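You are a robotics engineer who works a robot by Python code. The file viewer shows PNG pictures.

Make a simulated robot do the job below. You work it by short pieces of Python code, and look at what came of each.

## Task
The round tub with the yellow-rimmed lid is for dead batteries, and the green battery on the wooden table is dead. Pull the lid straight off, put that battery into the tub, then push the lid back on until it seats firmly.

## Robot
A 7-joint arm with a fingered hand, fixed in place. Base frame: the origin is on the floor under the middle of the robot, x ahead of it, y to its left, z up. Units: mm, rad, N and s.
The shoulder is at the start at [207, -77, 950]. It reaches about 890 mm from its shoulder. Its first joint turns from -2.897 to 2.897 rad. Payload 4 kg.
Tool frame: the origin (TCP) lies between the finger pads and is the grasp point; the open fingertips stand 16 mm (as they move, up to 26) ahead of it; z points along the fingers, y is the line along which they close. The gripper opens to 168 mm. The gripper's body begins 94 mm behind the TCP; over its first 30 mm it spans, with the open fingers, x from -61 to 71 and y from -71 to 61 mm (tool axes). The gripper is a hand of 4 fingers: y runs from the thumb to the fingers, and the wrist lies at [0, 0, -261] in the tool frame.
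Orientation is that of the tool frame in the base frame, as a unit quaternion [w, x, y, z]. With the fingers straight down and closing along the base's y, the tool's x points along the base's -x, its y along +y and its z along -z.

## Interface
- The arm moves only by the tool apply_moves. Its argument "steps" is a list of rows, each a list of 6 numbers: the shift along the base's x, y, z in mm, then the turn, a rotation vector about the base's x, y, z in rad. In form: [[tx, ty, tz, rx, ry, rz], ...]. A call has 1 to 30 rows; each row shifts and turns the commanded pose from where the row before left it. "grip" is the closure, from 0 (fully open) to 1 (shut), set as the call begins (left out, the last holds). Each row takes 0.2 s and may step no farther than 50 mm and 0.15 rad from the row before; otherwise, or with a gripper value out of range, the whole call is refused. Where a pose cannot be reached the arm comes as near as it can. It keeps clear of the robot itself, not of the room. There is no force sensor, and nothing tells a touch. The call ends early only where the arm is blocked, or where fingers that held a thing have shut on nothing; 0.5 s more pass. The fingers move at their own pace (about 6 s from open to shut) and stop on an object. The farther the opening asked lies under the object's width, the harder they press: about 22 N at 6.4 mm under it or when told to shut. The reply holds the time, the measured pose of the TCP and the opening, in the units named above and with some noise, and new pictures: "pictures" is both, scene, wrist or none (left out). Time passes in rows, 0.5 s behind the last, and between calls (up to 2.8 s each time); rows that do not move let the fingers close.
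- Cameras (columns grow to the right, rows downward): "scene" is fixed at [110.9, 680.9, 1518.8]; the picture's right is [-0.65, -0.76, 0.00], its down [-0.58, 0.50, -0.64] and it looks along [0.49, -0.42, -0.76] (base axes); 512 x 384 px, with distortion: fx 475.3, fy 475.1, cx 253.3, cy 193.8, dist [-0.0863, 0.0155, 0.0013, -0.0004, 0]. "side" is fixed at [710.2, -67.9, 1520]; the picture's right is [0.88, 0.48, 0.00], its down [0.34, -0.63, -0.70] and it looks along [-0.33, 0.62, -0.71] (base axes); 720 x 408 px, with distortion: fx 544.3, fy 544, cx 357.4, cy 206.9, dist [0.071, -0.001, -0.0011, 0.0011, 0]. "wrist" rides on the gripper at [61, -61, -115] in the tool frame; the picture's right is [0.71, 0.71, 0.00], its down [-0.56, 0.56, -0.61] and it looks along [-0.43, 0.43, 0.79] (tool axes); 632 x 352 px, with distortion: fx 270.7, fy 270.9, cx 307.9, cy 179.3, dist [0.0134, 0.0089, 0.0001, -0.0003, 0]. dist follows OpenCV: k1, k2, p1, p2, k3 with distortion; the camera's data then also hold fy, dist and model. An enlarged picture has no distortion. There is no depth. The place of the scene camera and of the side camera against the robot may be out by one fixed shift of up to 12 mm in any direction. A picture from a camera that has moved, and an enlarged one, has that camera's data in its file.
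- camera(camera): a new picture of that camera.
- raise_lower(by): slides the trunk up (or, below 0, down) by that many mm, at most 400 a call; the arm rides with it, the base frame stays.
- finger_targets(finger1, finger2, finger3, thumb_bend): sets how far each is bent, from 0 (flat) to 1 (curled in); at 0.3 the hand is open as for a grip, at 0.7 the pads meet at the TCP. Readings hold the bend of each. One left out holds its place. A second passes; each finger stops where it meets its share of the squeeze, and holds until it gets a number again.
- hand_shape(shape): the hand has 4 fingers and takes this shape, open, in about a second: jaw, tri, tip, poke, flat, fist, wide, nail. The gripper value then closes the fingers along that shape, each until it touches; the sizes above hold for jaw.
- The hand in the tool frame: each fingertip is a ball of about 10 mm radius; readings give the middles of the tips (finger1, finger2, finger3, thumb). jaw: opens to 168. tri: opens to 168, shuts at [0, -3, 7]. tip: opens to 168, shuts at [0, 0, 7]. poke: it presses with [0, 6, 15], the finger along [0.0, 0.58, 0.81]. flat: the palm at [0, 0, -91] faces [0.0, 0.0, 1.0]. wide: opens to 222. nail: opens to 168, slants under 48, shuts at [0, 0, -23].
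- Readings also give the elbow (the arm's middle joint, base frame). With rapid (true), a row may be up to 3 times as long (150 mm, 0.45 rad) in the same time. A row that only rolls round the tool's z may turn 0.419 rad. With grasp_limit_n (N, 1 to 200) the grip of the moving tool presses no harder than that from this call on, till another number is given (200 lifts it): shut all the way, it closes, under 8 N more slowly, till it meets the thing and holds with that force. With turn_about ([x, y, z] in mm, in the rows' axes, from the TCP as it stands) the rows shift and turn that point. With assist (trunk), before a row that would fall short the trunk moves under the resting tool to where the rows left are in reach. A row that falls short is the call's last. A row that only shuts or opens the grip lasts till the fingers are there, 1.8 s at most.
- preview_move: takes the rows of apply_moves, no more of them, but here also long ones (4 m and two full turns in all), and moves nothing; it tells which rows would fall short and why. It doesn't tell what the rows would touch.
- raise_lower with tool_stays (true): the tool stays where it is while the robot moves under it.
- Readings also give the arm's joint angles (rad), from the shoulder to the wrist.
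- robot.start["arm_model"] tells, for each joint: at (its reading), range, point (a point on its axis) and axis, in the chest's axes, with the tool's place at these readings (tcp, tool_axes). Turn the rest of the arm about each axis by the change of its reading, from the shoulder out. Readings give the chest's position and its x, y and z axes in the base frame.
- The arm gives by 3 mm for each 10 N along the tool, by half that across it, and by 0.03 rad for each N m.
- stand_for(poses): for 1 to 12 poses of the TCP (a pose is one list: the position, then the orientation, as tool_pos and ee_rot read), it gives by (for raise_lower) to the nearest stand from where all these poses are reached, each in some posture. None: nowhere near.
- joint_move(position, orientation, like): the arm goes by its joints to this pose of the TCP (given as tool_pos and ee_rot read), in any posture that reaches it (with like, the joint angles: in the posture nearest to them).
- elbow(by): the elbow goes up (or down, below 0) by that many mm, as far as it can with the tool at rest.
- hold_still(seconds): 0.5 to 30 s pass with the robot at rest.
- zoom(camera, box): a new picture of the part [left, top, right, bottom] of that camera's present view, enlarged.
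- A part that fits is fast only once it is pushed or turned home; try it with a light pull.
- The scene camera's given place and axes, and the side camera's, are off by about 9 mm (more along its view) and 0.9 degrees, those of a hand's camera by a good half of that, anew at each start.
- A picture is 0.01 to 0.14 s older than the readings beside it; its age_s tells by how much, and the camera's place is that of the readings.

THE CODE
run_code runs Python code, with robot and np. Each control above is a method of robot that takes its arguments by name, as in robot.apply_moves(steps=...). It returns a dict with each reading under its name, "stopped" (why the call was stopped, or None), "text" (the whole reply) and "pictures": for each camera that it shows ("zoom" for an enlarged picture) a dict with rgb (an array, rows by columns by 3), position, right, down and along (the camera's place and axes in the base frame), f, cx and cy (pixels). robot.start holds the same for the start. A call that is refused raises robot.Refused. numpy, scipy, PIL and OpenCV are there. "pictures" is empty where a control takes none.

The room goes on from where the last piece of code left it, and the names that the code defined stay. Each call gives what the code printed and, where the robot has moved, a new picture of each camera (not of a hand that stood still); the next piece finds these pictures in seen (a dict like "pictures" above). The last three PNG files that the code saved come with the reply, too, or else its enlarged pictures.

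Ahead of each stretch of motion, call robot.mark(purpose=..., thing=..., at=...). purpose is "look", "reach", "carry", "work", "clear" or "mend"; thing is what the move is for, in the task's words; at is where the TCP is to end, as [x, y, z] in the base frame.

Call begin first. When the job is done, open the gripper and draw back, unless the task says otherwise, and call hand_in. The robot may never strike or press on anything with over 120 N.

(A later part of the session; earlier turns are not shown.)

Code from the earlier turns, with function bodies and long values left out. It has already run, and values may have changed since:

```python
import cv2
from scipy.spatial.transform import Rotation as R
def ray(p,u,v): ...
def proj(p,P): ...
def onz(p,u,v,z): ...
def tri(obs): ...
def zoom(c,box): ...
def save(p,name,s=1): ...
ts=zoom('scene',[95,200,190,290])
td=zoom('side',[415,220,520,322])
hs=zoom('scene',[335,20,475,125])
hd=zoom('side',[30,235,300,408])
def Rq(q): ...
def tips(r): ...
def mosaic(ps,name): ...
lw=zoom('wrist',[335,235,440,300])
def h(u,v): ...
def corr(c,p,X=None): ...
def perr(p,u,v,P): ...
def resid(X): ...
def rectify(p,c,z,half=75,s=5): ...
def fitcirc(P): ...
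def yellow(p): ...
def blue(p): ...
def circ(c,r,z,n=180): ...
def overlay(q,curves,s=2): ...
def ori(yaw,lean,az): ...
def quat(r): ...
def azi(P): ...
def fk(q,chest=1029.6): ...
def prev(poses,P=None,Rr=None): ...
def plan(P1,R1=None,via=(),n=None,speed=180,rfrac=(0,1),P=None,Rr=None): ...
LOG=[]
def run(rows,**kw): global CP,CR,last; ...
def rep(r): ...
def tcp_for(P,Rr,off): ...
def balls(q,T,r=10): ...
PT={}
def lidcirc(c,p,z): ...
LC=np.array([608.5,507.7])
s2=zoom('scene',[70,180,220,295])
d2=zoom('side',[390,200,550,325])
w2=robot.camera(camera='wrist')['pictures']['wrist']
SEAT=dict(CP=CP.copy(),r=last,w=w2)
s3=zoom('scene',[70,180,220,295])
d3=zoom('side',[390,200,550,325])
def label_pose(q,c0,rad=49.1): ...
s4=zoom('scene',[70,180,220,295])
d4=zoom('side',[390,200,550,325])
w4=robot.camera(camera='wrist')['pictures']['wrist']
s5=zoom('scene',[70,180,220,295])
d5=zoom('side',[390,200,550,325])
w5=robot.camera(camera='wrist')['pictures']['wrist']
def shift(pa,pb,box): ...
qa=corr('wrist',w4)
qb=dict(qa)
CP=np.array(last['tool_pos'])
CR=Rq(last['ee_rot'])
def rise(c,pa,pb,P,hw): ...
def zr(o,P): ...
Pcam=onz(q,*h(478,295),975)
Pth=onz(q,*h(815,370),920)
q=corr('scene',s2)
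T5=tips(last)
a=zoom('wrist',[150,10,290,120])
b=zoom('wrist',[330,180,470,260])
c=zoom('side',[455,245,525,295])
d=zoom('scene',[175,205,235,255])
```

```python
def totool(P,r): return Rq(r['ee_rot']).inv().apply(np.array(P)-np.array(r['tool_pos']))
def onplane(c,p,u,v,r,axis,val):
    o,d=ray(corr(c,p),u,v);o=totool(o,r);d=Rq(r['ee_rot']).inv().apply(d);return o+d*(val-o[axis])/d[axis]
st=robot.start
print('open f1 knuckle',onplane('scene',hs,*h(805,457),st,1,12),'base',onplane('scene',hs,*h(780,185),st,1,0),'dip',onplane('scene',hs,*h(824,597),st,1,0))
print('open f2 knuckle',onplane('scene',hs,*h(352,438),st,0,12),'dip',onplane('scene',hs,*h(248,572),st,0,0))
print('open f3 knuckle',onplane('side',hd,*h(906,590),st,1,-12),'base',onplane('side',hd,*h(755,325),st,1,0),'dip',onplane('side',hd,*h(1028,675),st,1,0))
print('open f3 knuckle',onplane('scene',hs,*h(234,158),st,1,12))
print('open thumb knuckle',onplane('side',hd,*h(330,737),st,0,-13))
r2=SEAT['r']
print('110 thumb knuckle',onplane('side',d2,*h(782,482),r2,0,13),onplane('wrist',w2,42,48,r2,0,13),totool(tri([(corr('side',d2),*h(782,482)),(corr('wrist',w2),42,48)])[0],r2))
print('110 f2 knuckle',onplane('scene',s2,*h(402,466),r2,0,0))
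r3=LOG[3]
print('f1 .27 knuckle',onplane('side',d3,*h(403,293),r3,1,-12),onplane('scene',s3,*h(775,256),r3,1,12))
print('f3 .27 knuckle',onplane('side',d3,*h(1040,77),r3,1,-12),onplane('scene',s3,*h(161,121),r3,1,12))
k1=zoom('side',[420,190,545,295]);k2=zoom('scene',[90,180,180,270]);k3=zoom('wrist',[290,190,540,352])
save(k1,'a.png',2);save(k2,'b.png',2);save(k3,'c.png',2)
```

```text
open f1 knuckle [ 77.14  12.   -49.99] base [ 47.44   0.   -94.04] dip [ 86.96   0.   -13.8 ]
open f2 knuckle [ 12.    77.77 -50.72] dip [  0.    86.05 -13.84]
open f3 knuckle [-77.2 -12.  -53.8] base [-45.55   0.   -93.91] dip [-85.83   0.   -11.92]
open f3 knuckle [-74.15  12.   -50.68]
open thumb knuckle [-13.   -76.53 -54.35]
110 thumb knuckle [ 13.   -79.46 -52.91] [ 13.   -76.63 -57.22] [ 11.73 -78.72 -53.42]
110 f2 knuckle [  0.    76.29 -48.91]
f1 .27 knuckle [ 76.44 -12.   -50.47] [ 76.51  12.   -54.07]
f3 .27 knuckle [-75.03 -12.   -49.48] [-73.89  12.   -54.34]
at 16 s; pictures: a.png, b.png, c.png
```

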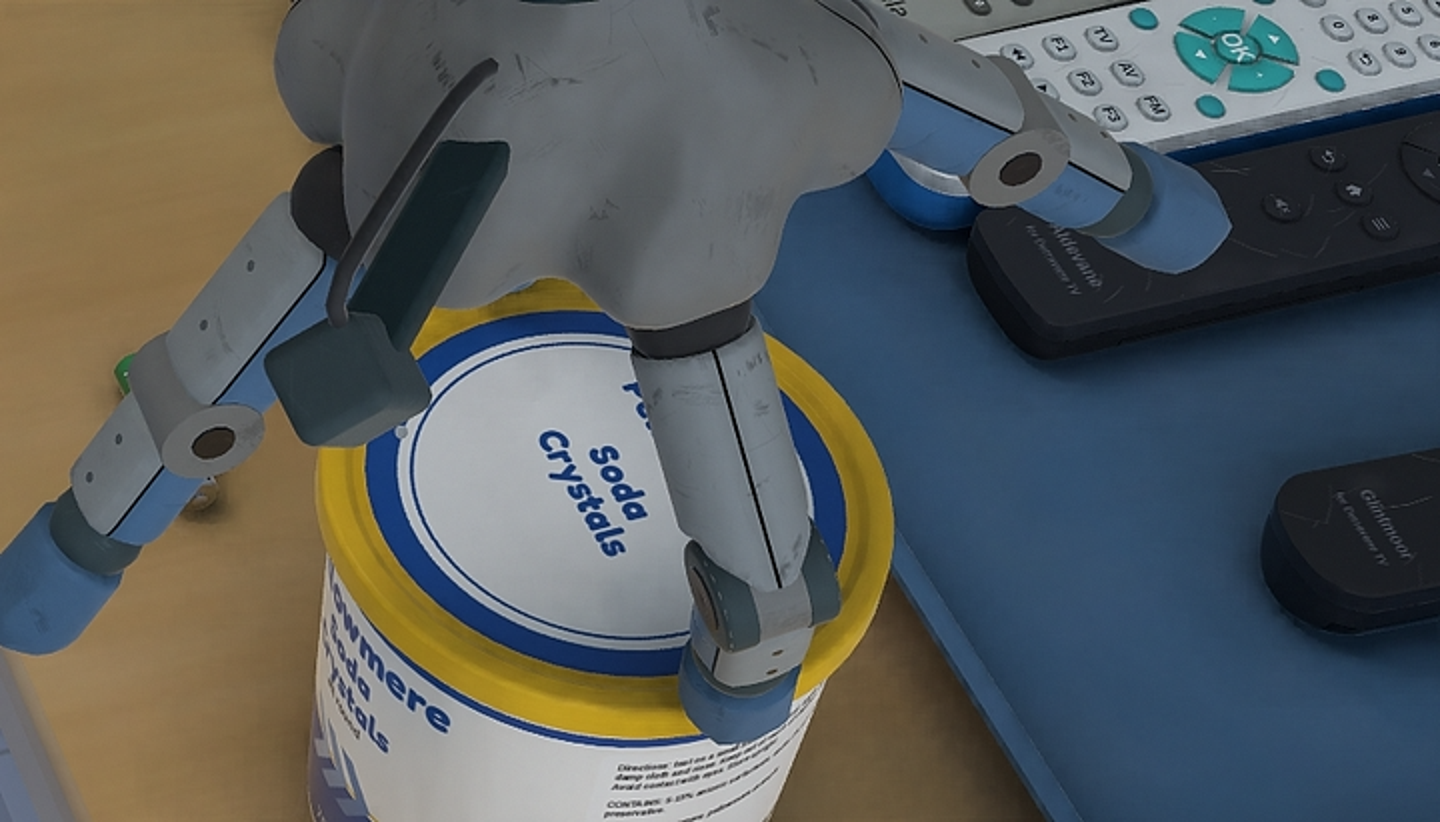

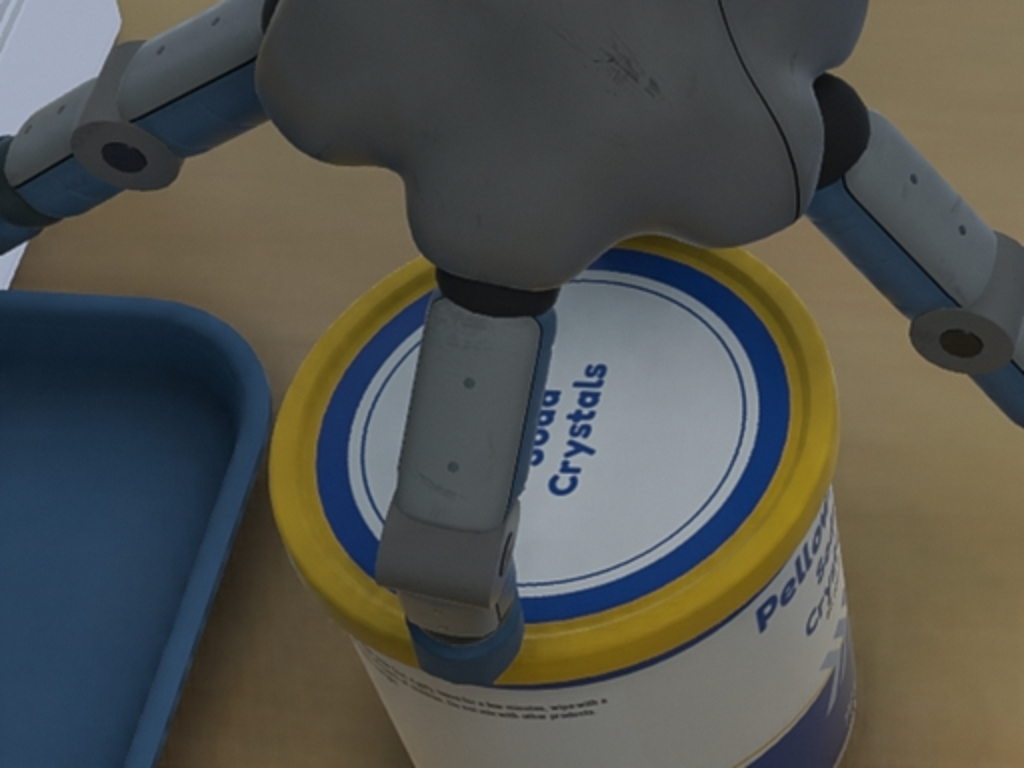

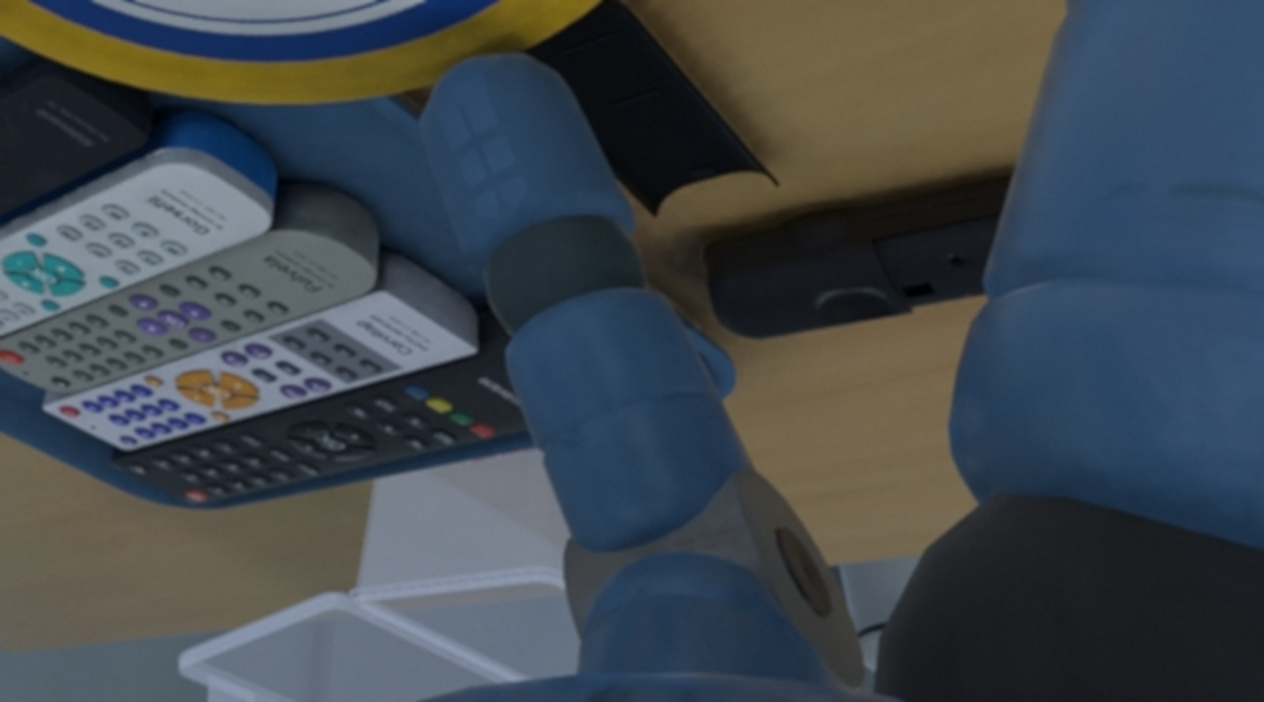

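```python
AZ=azi(LC);RG_=ori(AZ,0.20,AZ)
PV=np.array([*LC,831.0])
G2=tcp_for(PV,RG_,[0,0,6.5])+[0.2,0.4,0.3]
robot.mark(purpose='reach',thing='round tub',at=[float(v) for v in G2.round(1)])
r=run([[0,0,0.5,0,0,0]]+[[0]*6]*2+plan(G2,RG_,P=CP+[0,0,0.5],n=6),grip=0.22,grasp_limit_n=200)
r=run([[0]*6],grip=0.46)
w6=robot.camera(camera='wrist')['pictures']['wrist']
s6=zoom('scene',[70,180,220,295]);d6=zoom('side',[390,200,550,325])
mosaic([s6,d6],'a.png')
```

```text
t 18.7 stopped None pos [607.5, 507.8, 837.7] err [-0.25  0.58  0.03] rerr [-2.57 -1.2   0.14] gap 131.1 bend [0.05, 0.39, 0.05, 0.39]
 tips tool [[123.9, 0.7, -11.4], [-0.5, 74.4, 6.7], [-124.1, 0.3, -11.9], [0.0, -74.2, 6.8]] 
 tips base [[516.3, 424.2, 824.4], [558.3, 563.6, 831.0], [694.8, 589.1, 873.9], [658.9, 454.3, 831.2]] 
 q [-0.545, -0.274, 1.068, 0.735, 0.042, 1.141, -1.538] chest [-0.5, 0.4, 1030.0]
t 20.0 stopped None pos [607.6, 509.0, 836.5] err [-0.15  1.78 -1.17] rerr [-2.46 -0.94 -2.44] gap 99.2 bend [0.14, 0.46, 0.13, 0.46]
 tips tool [[113.2, 0.8, -3.4], [-0.6, 60.8, 6.6], [-115.1, 0.3, -4.1], [-0.4, -59.1, 5.5]] 
 tips base [[525.0, 433.9, 817.4], [567.8, 555.0, 830.0], [689.7, 585.2, 863.3], [648.7, 466.5, 831.3]] 
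 q [-0.543, -0.276, 1.068, 0.738, 0.042, 1.138, -1.536] chest [-0.5, 0.3, 1030.0]
at 20 s; pictures: scene, wrist, side, a.png
```

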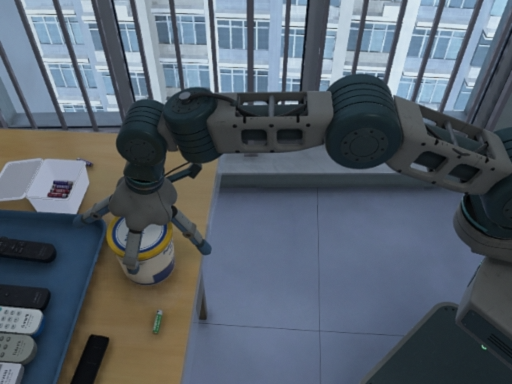

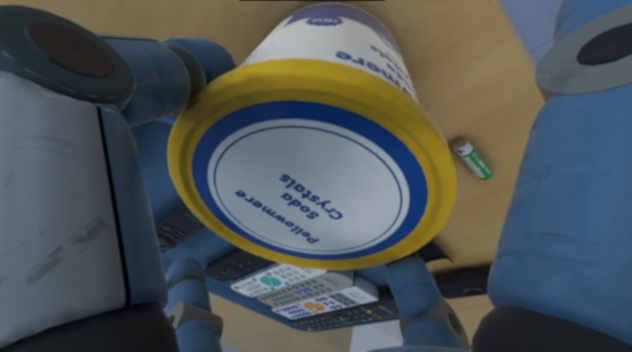

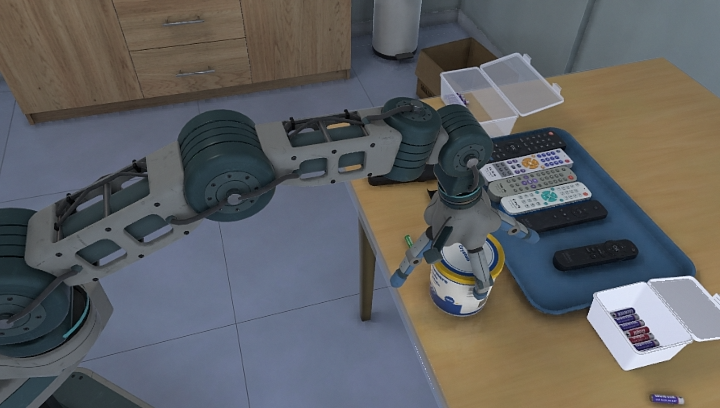

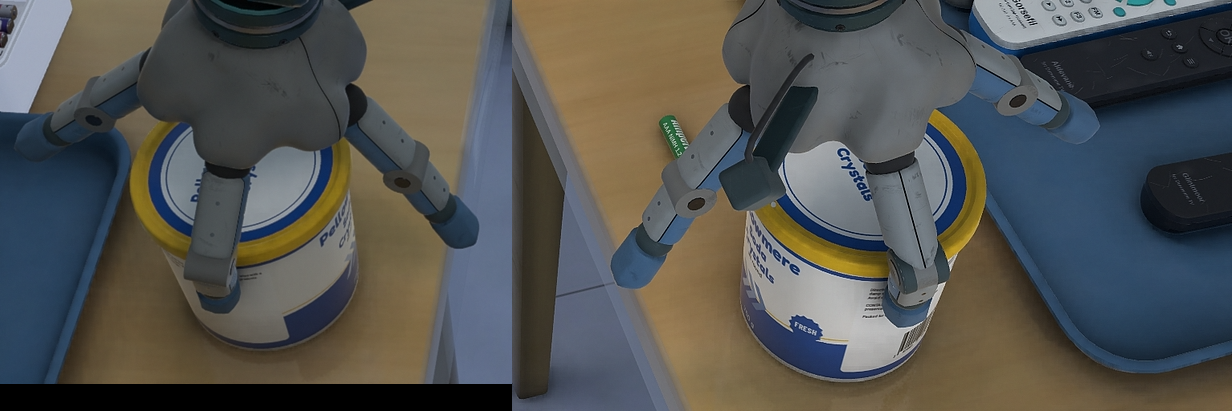

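```python
def silh(c,p,u,v):
    o,d=ray(corr(c,p),u,v);t=((LC-o[:2])@d[:2])/(d[:2]@d[:2]);P=o+t*d;return round(np.linalg.norm(P[:2]-LC),1),round(P[2],1)
print([silh('side',td,*h(*x)) for x in ((945,462),(868,668),(430,330),(412,560))])
print([silh('scene',ts,*h(*x)) for x in ((285,462),(385,655),(770,312),(793,520))])
print([silh('wrist',lw,*h(*x)) for x in ((380,405),(341,60))])
k1=zoom('side',[455,255,520,310]);k2=zoom('scene',[105,235,160,285]);k3=zoom('wrist',[350,230,480,310]);k4=zoom('wrist',[130,20,280,130])
mosaic([k1,k2],'a.png');mosaic([k3,k4],'b.png')
```

```text
[(np.float64(52.4), np.float64(821.5)), (np.float64(50.0), np.float64(749.0)), (np.float64(52.9), np.float64(821.7)), (np.float64(48.4), np.float64(744.1))]
[(np.float64(52.3), np.float64(820.6)), (np.float64(47.6), np.float64(739.1)), (np.float64(52.9), np.float64(819.7)), (np.float64(47.8), np.float64(739.5))]
[(np.float64(53.5), np.float64(836.7)), (np.float64(48.8), np.float64(750.6))]
at 20 s; pictures: a.png, b.png
```

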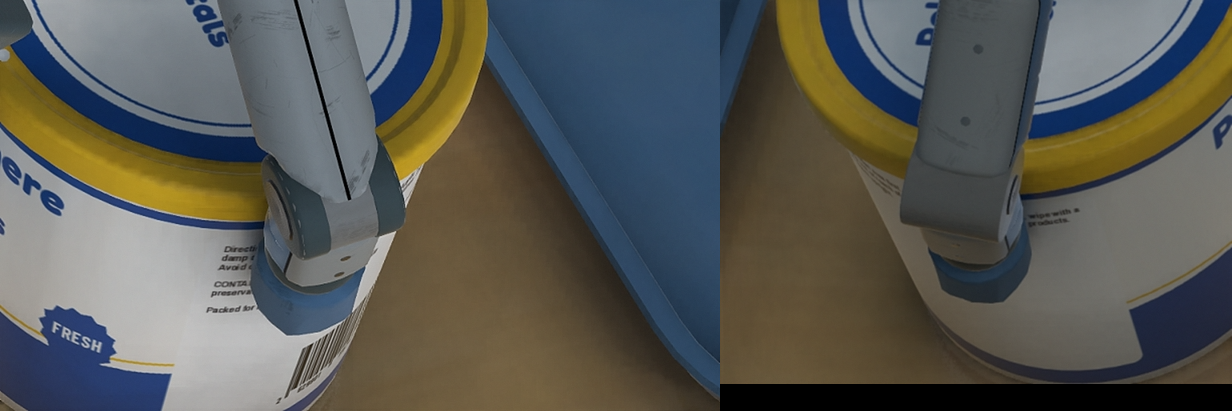

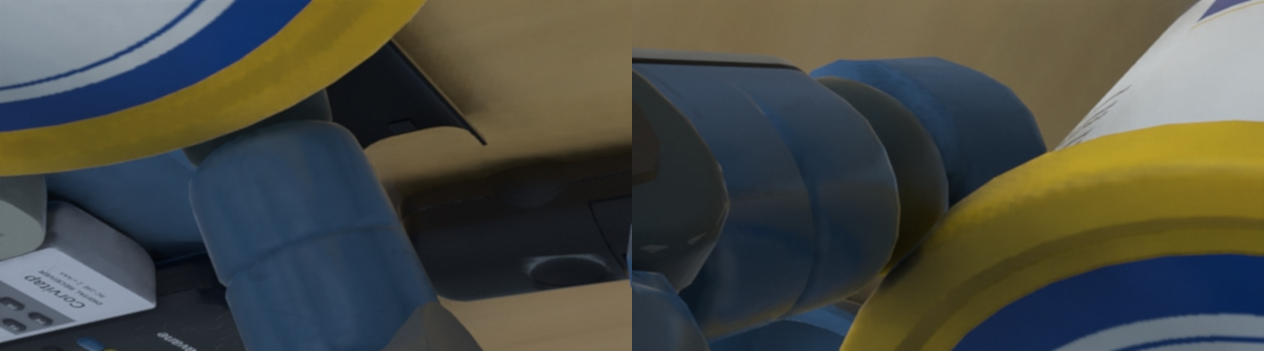

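```python
robot.mark(purpose='reach',thing='round tub',at=[float(v) for v in (CP+[0,0,-10]).round(1)])
r=run([[0]*6,[0]*6,[0,0,-5,0,0,0],[0,0,-5,0,0,0]],grip=0.36)
r=run([[0]*6],grip=0.50)
PV=np.array([*LC,821.0])
k3=zoom('wrist',[350,230,480,310]);k4=zoom('wrist',[130,20,280,130]);mosaic([k3,k4],'b.png')
```

```text
t 21.7 stopped None pos [608.7, 509.2, 827.5] err [ 0.95  1.98 -0.17] rerr [-2.57 -1.2   0.14] gap 107.2 bend [0.1, 0.44, 0.11, 0.45]
 tips tool [[118.0, 0.3, -7.0], [0.7, 63.8, 6.0], [-117.2, -0.1, -6.0], [0.4, -62.4, 6.2]] 
 tips base [[522.6, 429.9, 811.0], [565.7, 556.3, 821.3], [692.1, 586.4, 856.6], [651.7, 464.0, 821.5]] 
 q [-0.543, -0.278, 1.08, 0.744, 0.04, 1.119, -1.536] chest [0.6, 0.1, 1029.9]
t 22.8 stopped None pos [608.9, 508.9, 827.3] err [ 1.15  1.68 -0.37] rerr [-4.12 -1.59 -4.48] gap 97.8 bend [0.14, 0.46, 0.15, 0.46]
 tips tool [[113.0, -0.1, -4.3], [-0.3, 59.3, 6.9], [-113.3, -0.4, -4.3], [-0.2, -57.6, 5.6]] 
 tips base [[526.8, 433.3, 809.2], [570.1, 553.7, 820.4], [690.3, 583.2, 853.8], [648.8, 467.3, 822.1]] 
 q [-0.541, -0.278, 1.08, 0.745, 0.042, 1.117, -1.534] chest [0.7, -0.0, 1029.9]
at 23 s; pictures: scene, wrist, side, b.png
```

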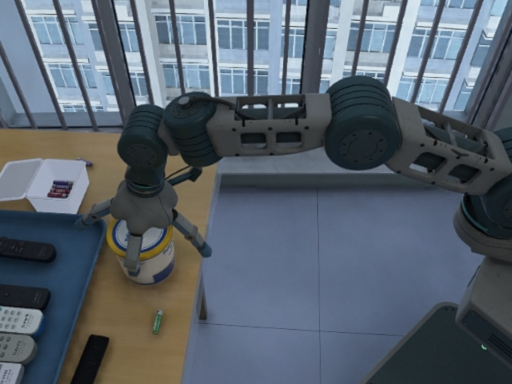

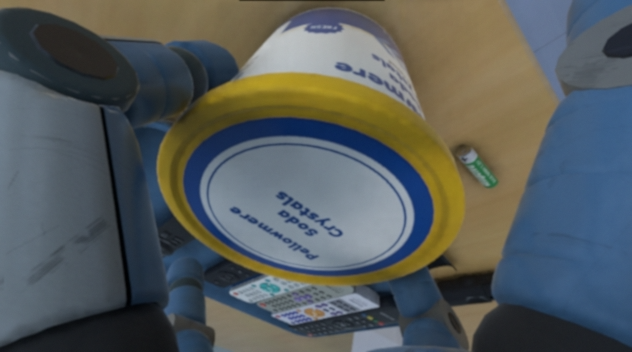

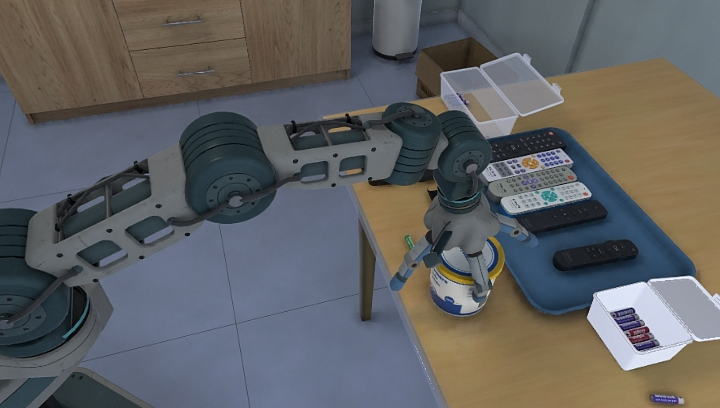

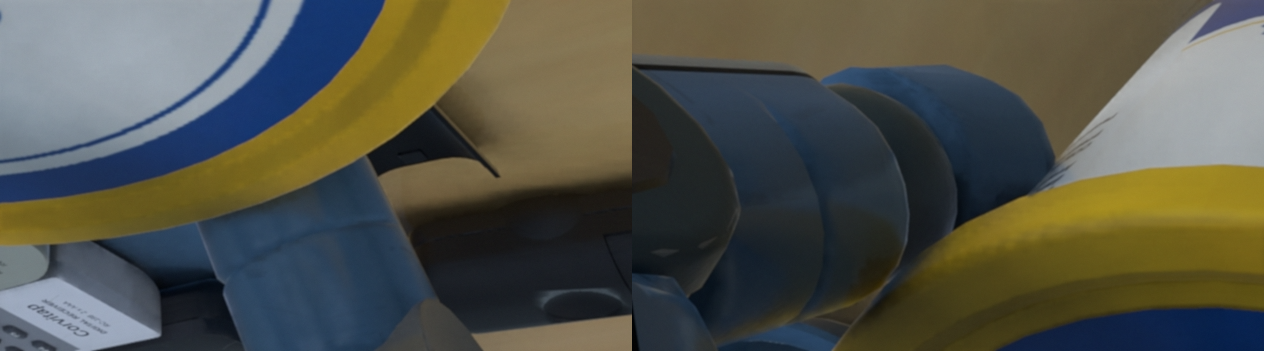

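```python
robot.mark(purpose='work',thing='yellow-rimmed lid',at=[float(v) for v in (CP+[0,0,-5]).round(1)])
r=robot.finger_targets(finger3=0.45);rep(r)
r=run([[0,0,-1.5,0,0,0],[0,0,-2,0,0,0],[0,0,-1.5,0,0,0]])
s7=zoom('scene',[70,180,220,295]);d7=zoom('side',[390,200,550,325])
print('tub',shift(d2,d7,[275,308,310,342]),shift(s2,s7,[270,305,300,340]))
mosaic([s7,d7],'a.png')
```

```text
t 23.8 stopped None pos [608.6, 509.1, 827.4] err [ 0.85  1.88 -0.27] rerr [-4.12 -1.59 -4.48] gap 106.9 bend [0.2, 0.47, 0.32, 0.47]
 tips tool [[107.1, 1.5, -0.2], [-0.3, 59.3, 6.9], [-90.6, -0.2, 7.5], [-0.2, -57.6, 5.6]] 
 tips base [[530.2, 439.1, 806.5], [569.8, 553.9, 820.5], [675.2, 570.0, 837.9], [648.5, 467.5, 822.2]] 
 q [-0.543, -0.278, 1.08, 0.745, 0.044, 1.117, -1.536] chest [0.7, -0.0, 1029.9]
t 24.6 stopped None pos [607.2, 508.3, 827.9] err [-0.55  1.08  5.23] rerr [ 3.61 -4.97 -4.14] gap 106.9 bend [0.2, 0.47, 0.32, 0.46]
 tips tool [[107.1, 1.5, -0.2], [-0.3, 59.3, 6.9], [-89.3, -0.3, 7.6], [-0.2, -57.6, 5.6]] 
 tips base [[528.9, 438.5, 806.2], [568.4, 553.1, 821.2], [672.9, 568.2, 838.7], [647.1, 466.8, 822.5]] 
 q [-0.536, -0.284, 1.075, 0.759, 0.044, 1.101, -1.532] chest [0.1, -0.4, 1030.1]
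tub (2.0, 0.75, 0.99) (0.75, -0.75, 1.0)
at 25 s; pictures: scene, wrist, side, a.png
```

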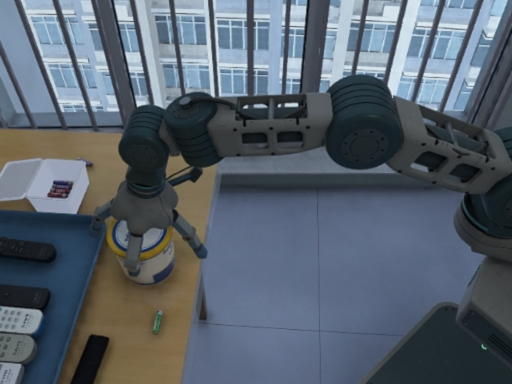

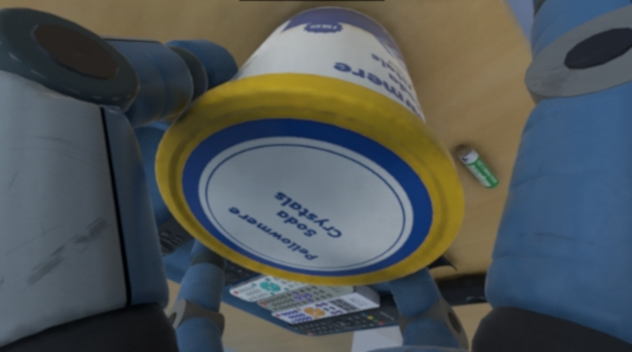

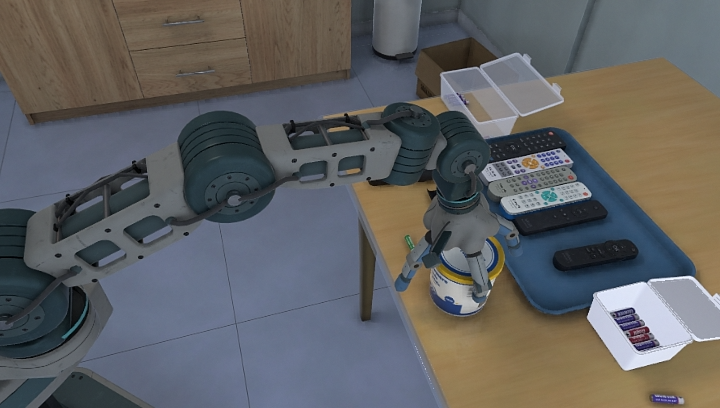

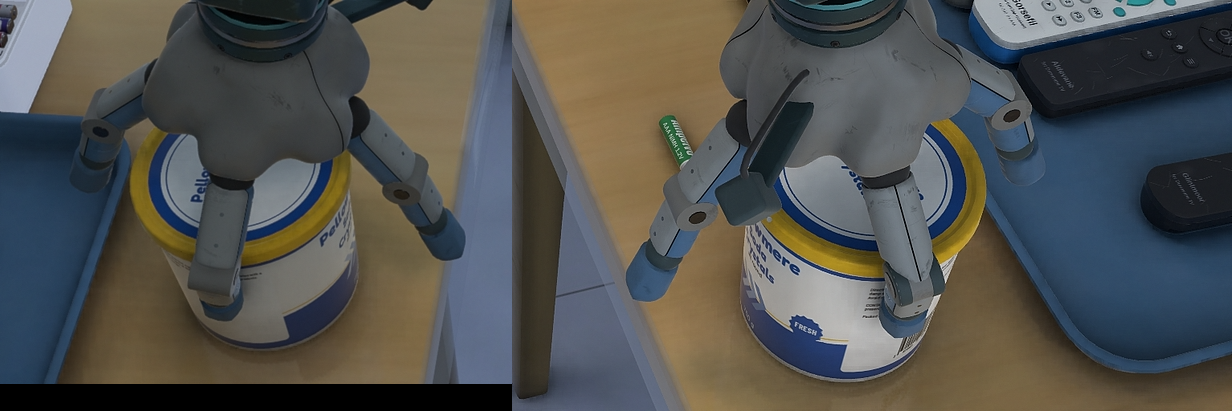

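```python
r=robot.finger_targets(finger3=0.46);rep(r);print(r['text'])
```

```text
t 25.5 stopped None pos [607.1, 508.3, 827.9] err [-0.65  1.08  5.23] rerr [ 3.61 -4.97 -4.14] gap 106.9 bend [0.2, 0.47, 0.37, 0.46]
 tips tool [[107.1, 1.5, -0.2], [-0.3, 59.3, 6.9], [-78.0, 0.0, 9.0], [-0.2, -57.6, 5.6]] 
 tips base [[528.8, 438.5, 806.2], [568.3, 553.1, 821.2], [664.7, 561.2, 835.1], [647.0, 466.8, 822.5]] 
 q [-0.536, -0.286, 1.075, 0.761, 0.044, 1.101, -1.532] chest [0.1, -0.4, 1029.9]
time_s: 25.5
tool_pos: [607.1, 508.3, 827.9]
ee_rot: [0.096, -0.361, 0.927, 0.037]
finger_gap: 106.9
shape: fingers
bend: [0.2, 0.47, 0.37, 0.46]
fingertips: [[107.1, 1.5, -0.2], [-0.3, 59.3, 6.9], [-78.0, 0.0, 9.0], [-0.2, -57.6, 5.6]]
joint angles: [-0.536, -0.286, 1.075, 0.761, 0.044, 1.101, -1.532]
elbow: [371.9, 268.2, 1122.4]
trunk travel left (down, up): [-514.0, 76.0]
chest position: [0.1, -0.4, 1029.9]
chest axes: [[1.0, 0.0, 0.0005], [0.0, 1.0, 0.0002], [-0.0005, -0.0002, 1.0]]
at 26 s; pictures: scene, wrist, side
```

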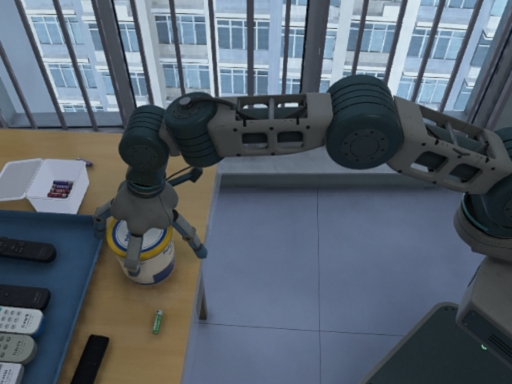

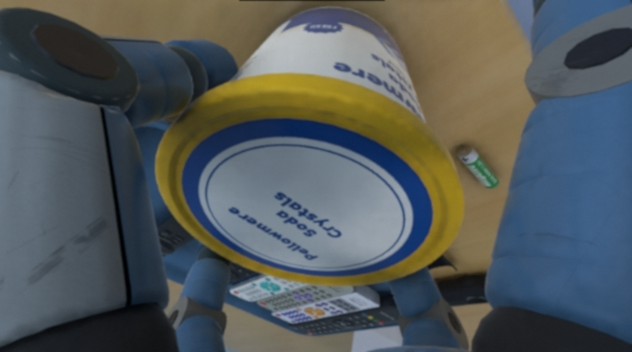

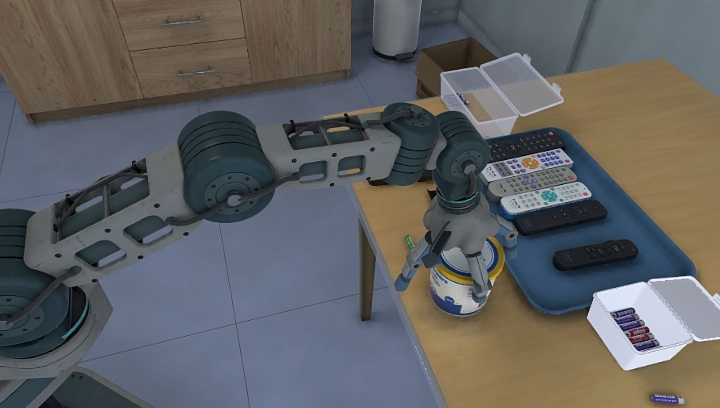

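```python
r=robot.finger_targets(finger3=0.46);rep(r)
k1=zoom('side',[455,205,535,280]);k2=zoom('scene',[85,195,150,260]);k3=zoom('wrist',[150,210,290,310]);mosaic([k1,k2,k3],'a.png')
```

```text
t 26.4 stopped None pos [607.2, 508.4, 827.9] err [-0.55  1.18  5.23] rerr [ 0.85 -3.92 -2.4 ] gap 106.9 bend [0.2, 0.47, 0.41, 0.46]
 tips tool [[107.1, 1.5, -0.2], [-0.3, 59.3, 6.9], [-70.8, 0.6, 9.2], [-0.2, -57.6, 5.6]] 
 tips base [[529.0, 438.4, 806.5], [568.3, 553.1, 821.1], [659.2, 557.1, 833.2], [647.2, 466.9, 822.6]] 
 q [-0.538, -0.284, 1.077, 0.756, 0.044, 1.105, -1.534] chest [0.2, -0.3, 1029.9]
at 26 s; pictures: scene, wrist, side, a.png
```

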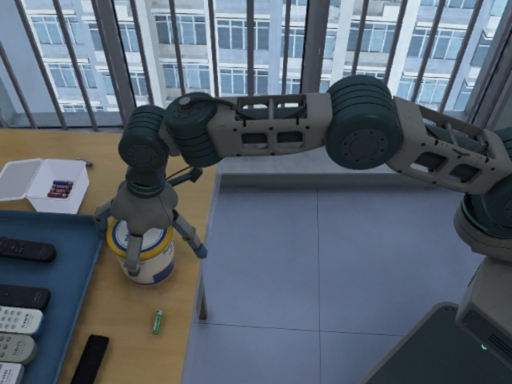

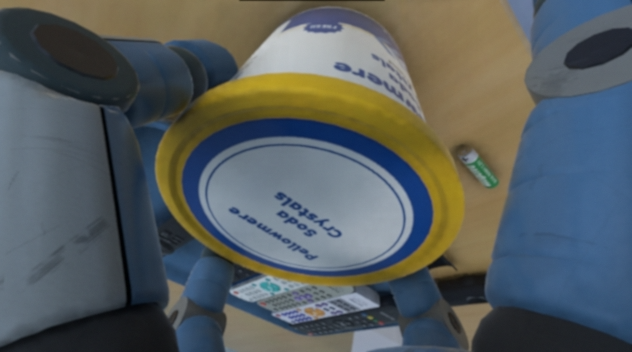

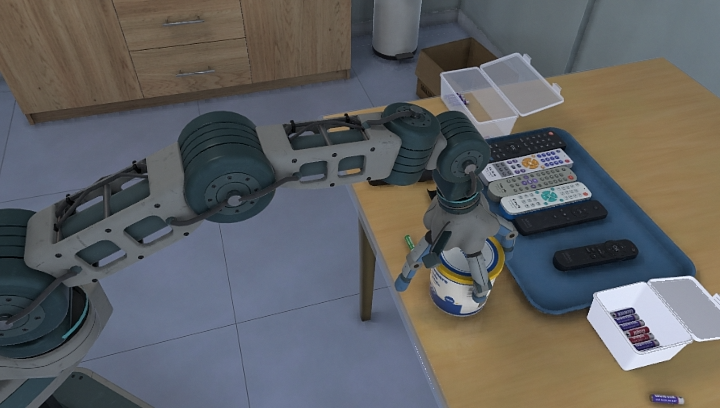

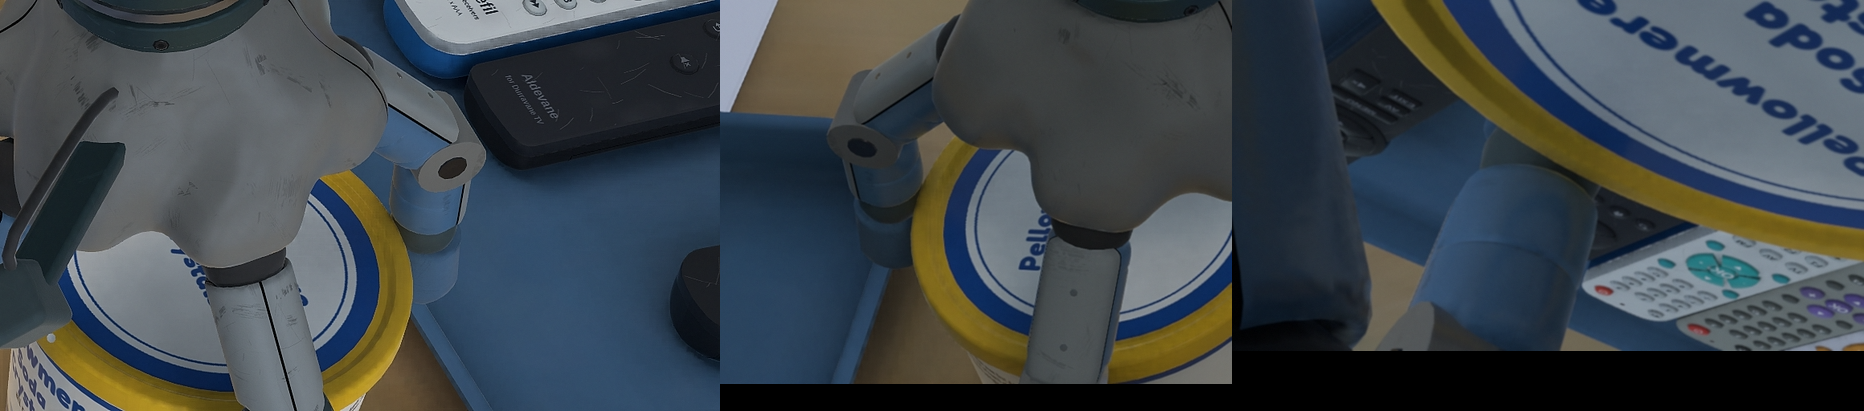

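```python
AX=np.array([np.sin(AZ),-np.cos(AZ),0]);FW=np.array([np.cos(AZ),np.sin(AZ),0])
def pivot_rows(angs,extra=(0,0,0)):
    P=CP.copy();Rr=CR;pv=P+Rr.apply([0,0,6.5]);rows=[]
    for a in angs:
        pv=pv+np.array(extra)/len(angs)
        R2=R.from_rotvec(AX*a)*Rr;P2=pv-R2.apply([0,0,6.5]);rows.append([float(v) for v in np.r_[P2-P,AX*a]]);P,Rr=P2,R2
    return rows
def look():
    global sN,dN,k1,k2,k3
    sN=zoom('scene',[70,180,220,295]);dN=zoom('side',[390,200,550,325])
    print('tub low',shift(d7,dN,[275,308,310,342]),shift(s7,sN,[270,305,300,340]),'tub high',shift(d7,dN,[255,250,292,278]),shift(s7,sN,[316,222,345,250]))
    k1=zoom('side',[420,215,525,320]);k2=zoom('scene',[90,200,185,290]);k3=zoom('wrist',[150,210,290,310]);mosaic([k1,k2,k3],'a.png')
robot.mark(purpose='work',thing='yellow-rimmed lid',at=[float(v) for v in CP.round(1)])
r=run(pivot_rows([0.015,0.02,0.02,0.015]))
look()
```

```text
t 27.5 stopped None pos [606.8, 507.5, 827.6] err [-0.63  0.58  5.04] rerr [-10.85   5.05   0.12] gap 106.9 bend [0.2, 0.47, 0.4, 0.46]
 tips tool [[107.1, 1.5, -0.2], [0.6, 58.9, 6.0], [-73.1, 0.4, 8.1], [-0.2, -57.6, 5.6]] 
 tips base [[529.9, 438.1, 800.4], [567.5, 551.3, 821.4], [659.9, 557.2, 838.5], [647.1, 466.3, 822.5]] 
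 q [-0.476, -0.368, 0.998, 0.915, 0.051, 0.969, -1.52] chest [0.4, -0.2, 1029.9]
tub low (-0.5, 0.25, 0.99) (1.5, 0.25, 1.0) tub high (-0.75, 0.25, 0.99) (1.25, 0.25, 0.98)
at 28 s; pictures: scene, wrist, side, a.png
```

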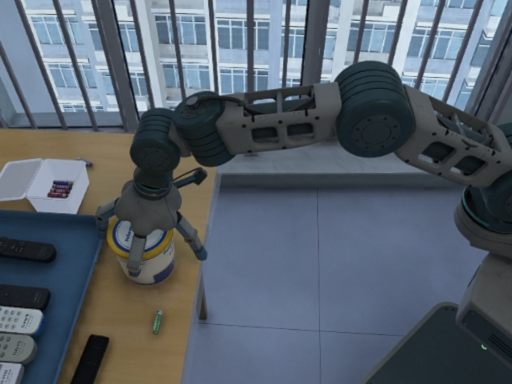

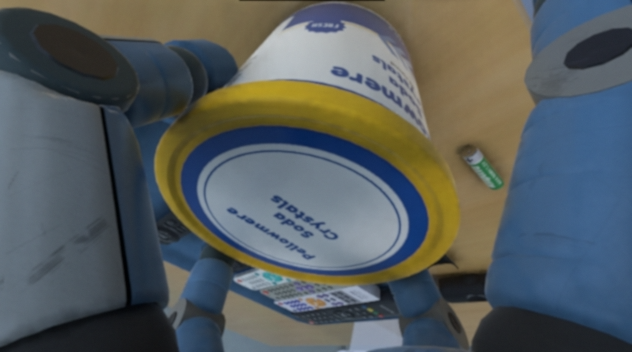

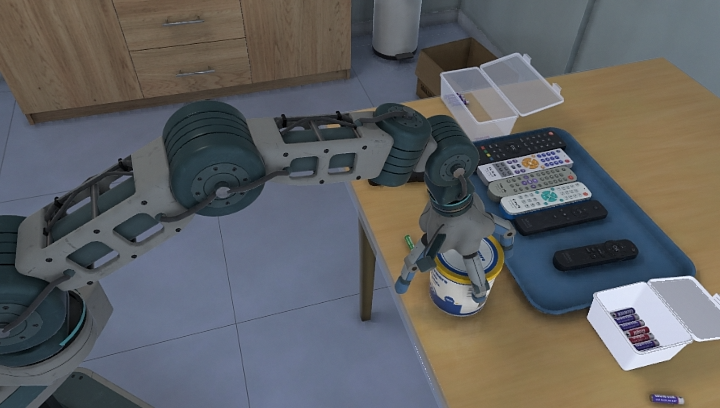

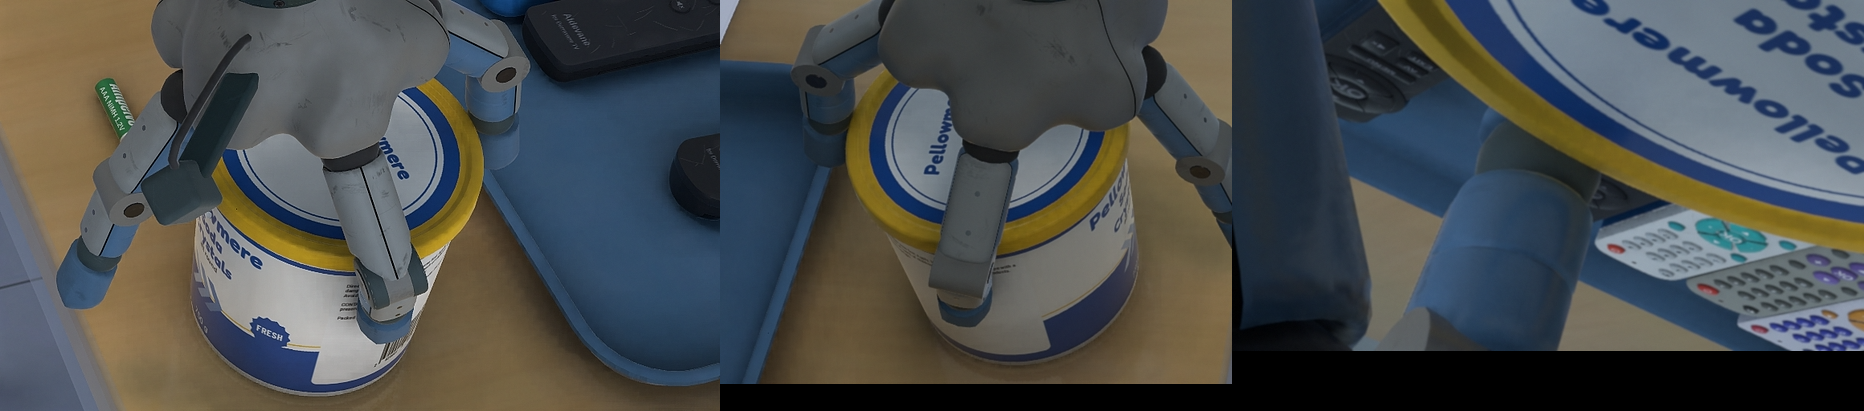

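```python
def cmp(pa,pb,box,s=4):
    l,t,r_,b=box
    A=cv2.resize(np.asarray(pa['rgb'])[t:b,l:r_],None,fx=s,fy=s,interpolation=cv2.INTER_CUBIC);B=cv2.resize(np.asarray(pb['rgb'])[t:b,l:r_],None,fx=s,fy=s,interpolation=cv2.INTER_CUBIC).copy()
    cs,_=cv2.findContours(yellow({'rgb':A}),cv2.RETR_LIST,cv2.CHAIN_APPROX_NONE);cv2.drawContours(B,[c for c in cs if len(c)>100],-1,(255,0,0),1);return B
mosaic([cmp(s7,sN,(90,90,370,300),3),cmp(d7,dN,(220,90,520,300),3)],'a.png')
```

```text
at 28 s; pictures: a.png
```

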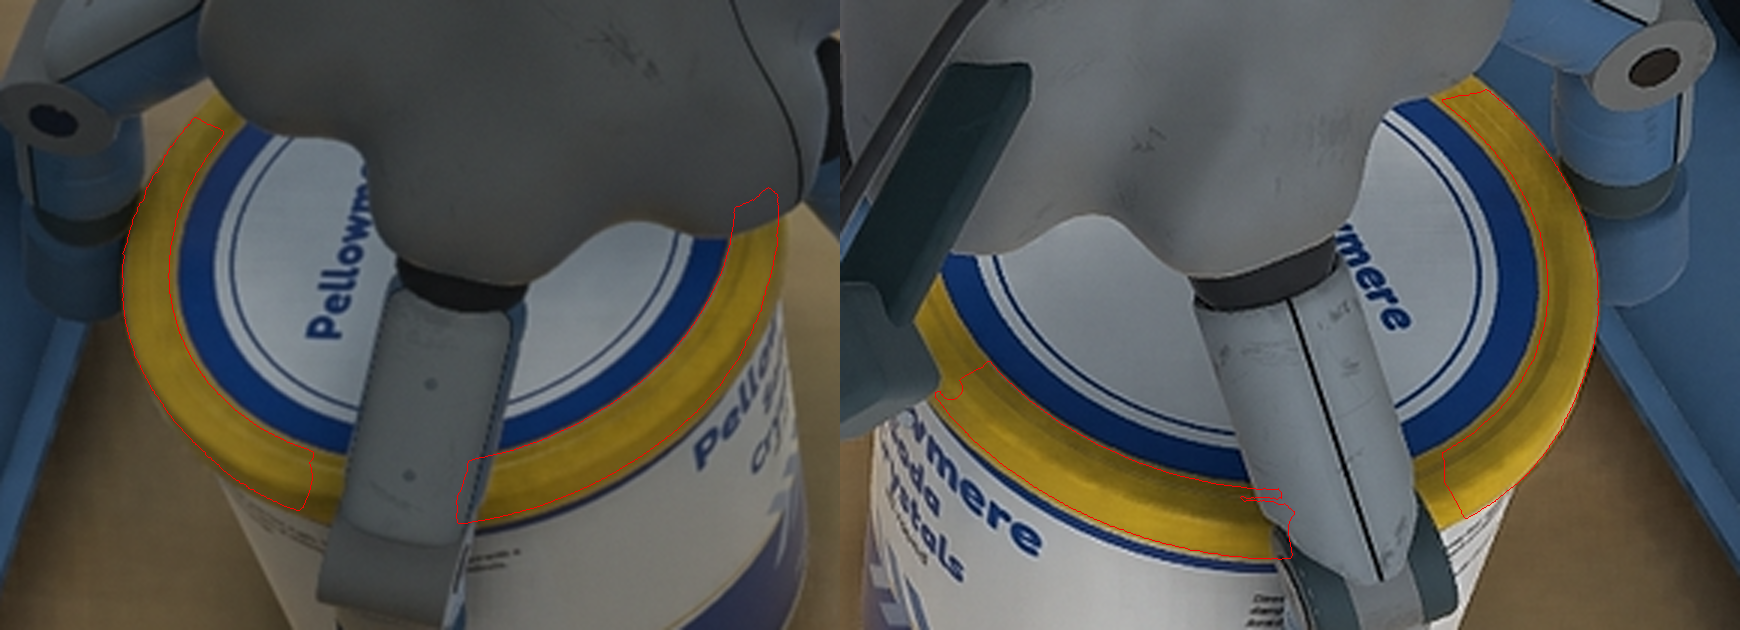

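```python
robot.mark(purpose='work',thing='yellow-rimmed lid',at=[float(v) for v in CP.round(1)])
def mom(r): return round(float(1000*(Rq(r['ee_rot'])*CR.inv()).as_rotvec()@AX),1)
r=run(pivot_rows([-0.025,-0.035,-0.035,-0.025]));print('M',mom(r))
r=robot.finger_targets(finger3=0.62);rep(r);print('M',mom(r))
r=robot.finger_targets(finger3=0.62);rep(r);print('M',mom(r))
look()
```

```text
t 28.7 stopped None pos [607.2, 507.7, 827.9] err [-0.79  0.26  5.17] rerr [ 2.23 -8.43  4.97] gap 106.9 bend [0.2, 0.47, 0.41, 0.46]
 tips tool [[107.1, 1.5, -0.2], [0.6, 58.9, 6.0], [-69.8, -0.1, 9.0], [-0.2, -58.7, 5.9]] 
 tips base [[528.9, 436.5, 811.3], [567.2, 550.9, 821.6], [658.7, 555.7, 830.0], [648.1, 465.6, 822.3]] 
 q [-0.604, -0.194, 1.164, 0.585, 0.03, 1.236, -1.555] chest [0.1, -0.4, 1029.9]
M 7.7
t 29.6 stopped None pos [607.3, 507.8, 827.9] err [-0.69  0.36  5.17] rerr [ 1.5  -6.58  5.03] gap 106.9 bend [0.2, 0.47, 0.43, 0.46]
 tips tool [[107.1, 1.5, -0.2], [0.6, 58.9, 6.0], [-67.7, 0.1, 8.5], [-0.2, -58.7, 5.9]] 
 tips base [[529.0, 436.6, 811.5], [567.3, 551.0, 821.7], [657.0, 554.5, 830.0], [648.2, 465.7, 822.3]] 
 q [-0.609, -0.187, 1.169, 0.574, 0.03, 1.244, -1.555] chest [0.3, -0.3, 1029.9]
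M 5.8
t 30.5 stopped None pos [607.3, 507.8, 827.9] err [-0.69  0.36  5.17] rerr [-1.14 -5.3   4.21] gap 106.9 bend [0.2, 0.47, 0.43, 0.46]
 tips tool [[107.1, 1.5, -0.2], [0.6, 58.9, 6.0], [-65.9, 0.5, 8.8], [-0.2, -58.7, 5.9]] 
 tips base [[528.9, 436.6, 811.8], [567.4, 551.1, 821.6], [655.5, 553.5, 829.3], [648.2, 465.6, 822.4]] 
 q [-0.611, -0.185, 1.173, 0.569, 0.03, 1.248, -1.557] chest [0.4, -0.2, 1029.9]
M 3.1
tub low (-0.75, 0.5, 0.99) (2.25, 0.25, 1.0) tub high (-0.75, 0.75, 0.99) (2.0, -0.25, 0.99)
at 31 s; pictures: scene, wrist, side, a.png
```

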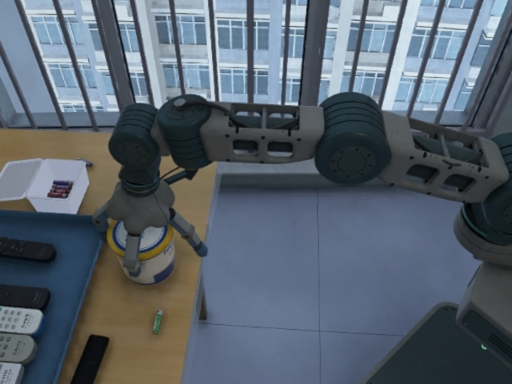

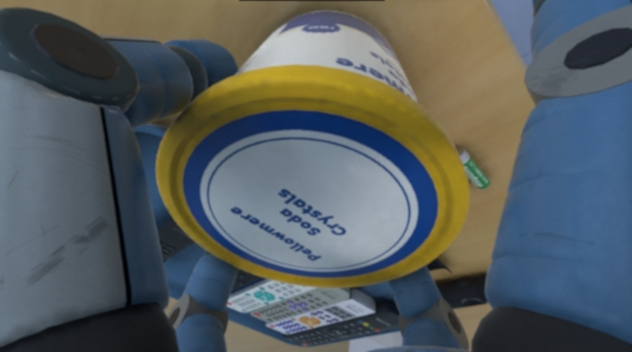

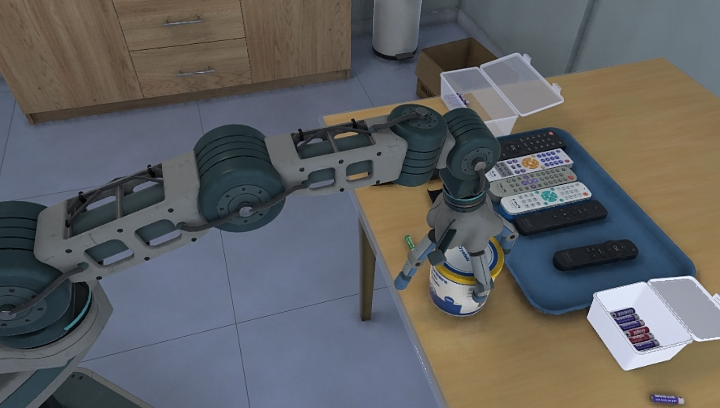

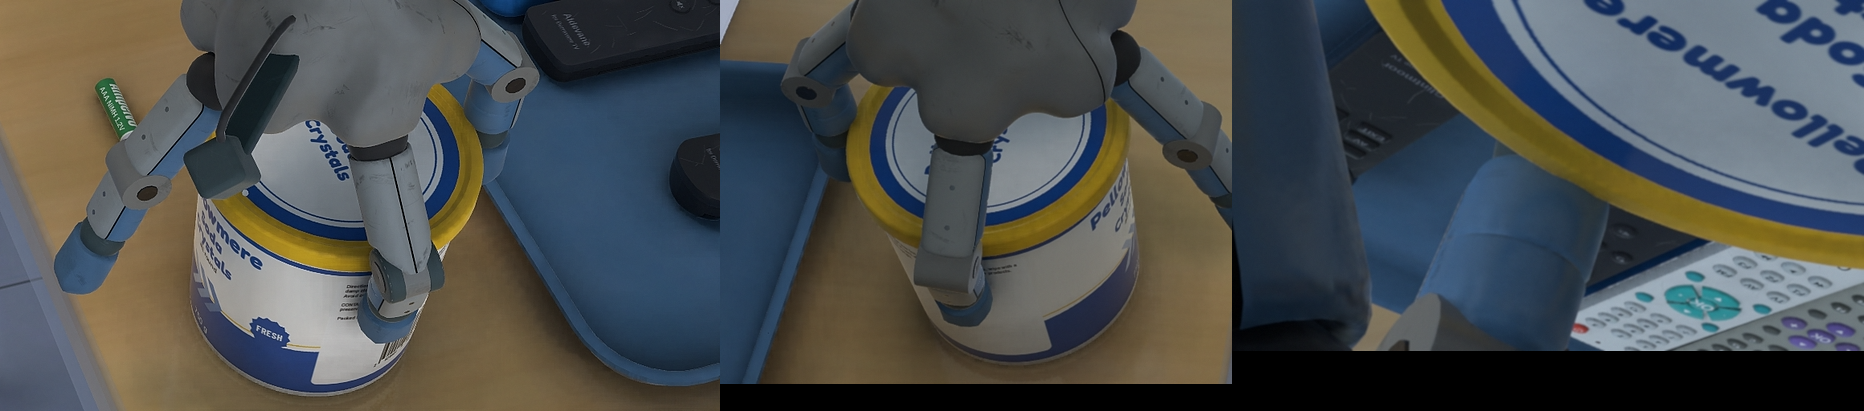

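```python
r=robot.finger_targets(finger3=0.68);rep(r);print('M',mom(r))
look();s8,d8=sN,dN
r=run(pivot_rows([0.015,0.02,0.025,0.025,0.02,0.015],extra=(0,0,-1.5)));print('M',mom(r))
look()
mosaic([cmp(s8,sN,(90,90,370,300),3),cmp(d8,dN,(220,90,520,300),3)],'b.png')
```

```text
t 31.4 stopped None pos [607.2, 507.8, 827.8] err [-0.79  0.36  5.07] rerr [-3.08 -6.23  6.66] gap 106.9 bend [0.2, 0.47, 0.43, 0.46]
 tips tool [[107.1, 1.5, -0.2], [0.6, 58.9, 6.0], [-65.9, 0.5, 8.8], [-0.2, -58.7, 5.9]] 
 tips base [[529.0, 436.4, 811.7], [567.2, 550.9, 821.4], [655.3, 553.6, 829.1], [648.2, 465.7, 822.4]] 
 q [-0.613, -0.183, 1.173, 0.567, 0.028, 1.251, -1.557] chest [0.4, -0.2, 1029.9]
M 2.5
tub low (-0.75, 0.5, 0.99) (2.5, 0.25, 1.0) tub high (-1.0, 0.75, 0.99) (2.0, 0.0, 0.98)
t 32.9 stopped None pos [605.6, 507.5, 828.3] err [-1.83  0.58  7.24] rerr [-12.07   6.69   3.91] gap 106.9 bend [0.2, 0.47, 0.42, 0.46]
 tips tool [[107.1, 1.5, -0.2], [0.2, 57.9, 5.3], [-68.3, -0.2, 9.5], [-0.2, -58.7, 5.9]] 
 tips base [[528.9, 437.8, 801.3], [567.0, 550.6, 822.9], [655.8, 554.1, 836.5], [646.9, 465.7, 822.9]] 
 q [-0.48, -0.363, 1.004, 0.906, 0.049, 0.979, -1.524] chest [0.1, -0.4, 1030.0]
M -13.1
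tub low (-2.5, 0.5, 0.99) (4.0, 0.5, 1.0) tub high (-3.75, 1.25, 0.98) (4.75, 0.25, 0.92)
at 33 s; pictures: scene, wrist, side, a.png, b.png
```

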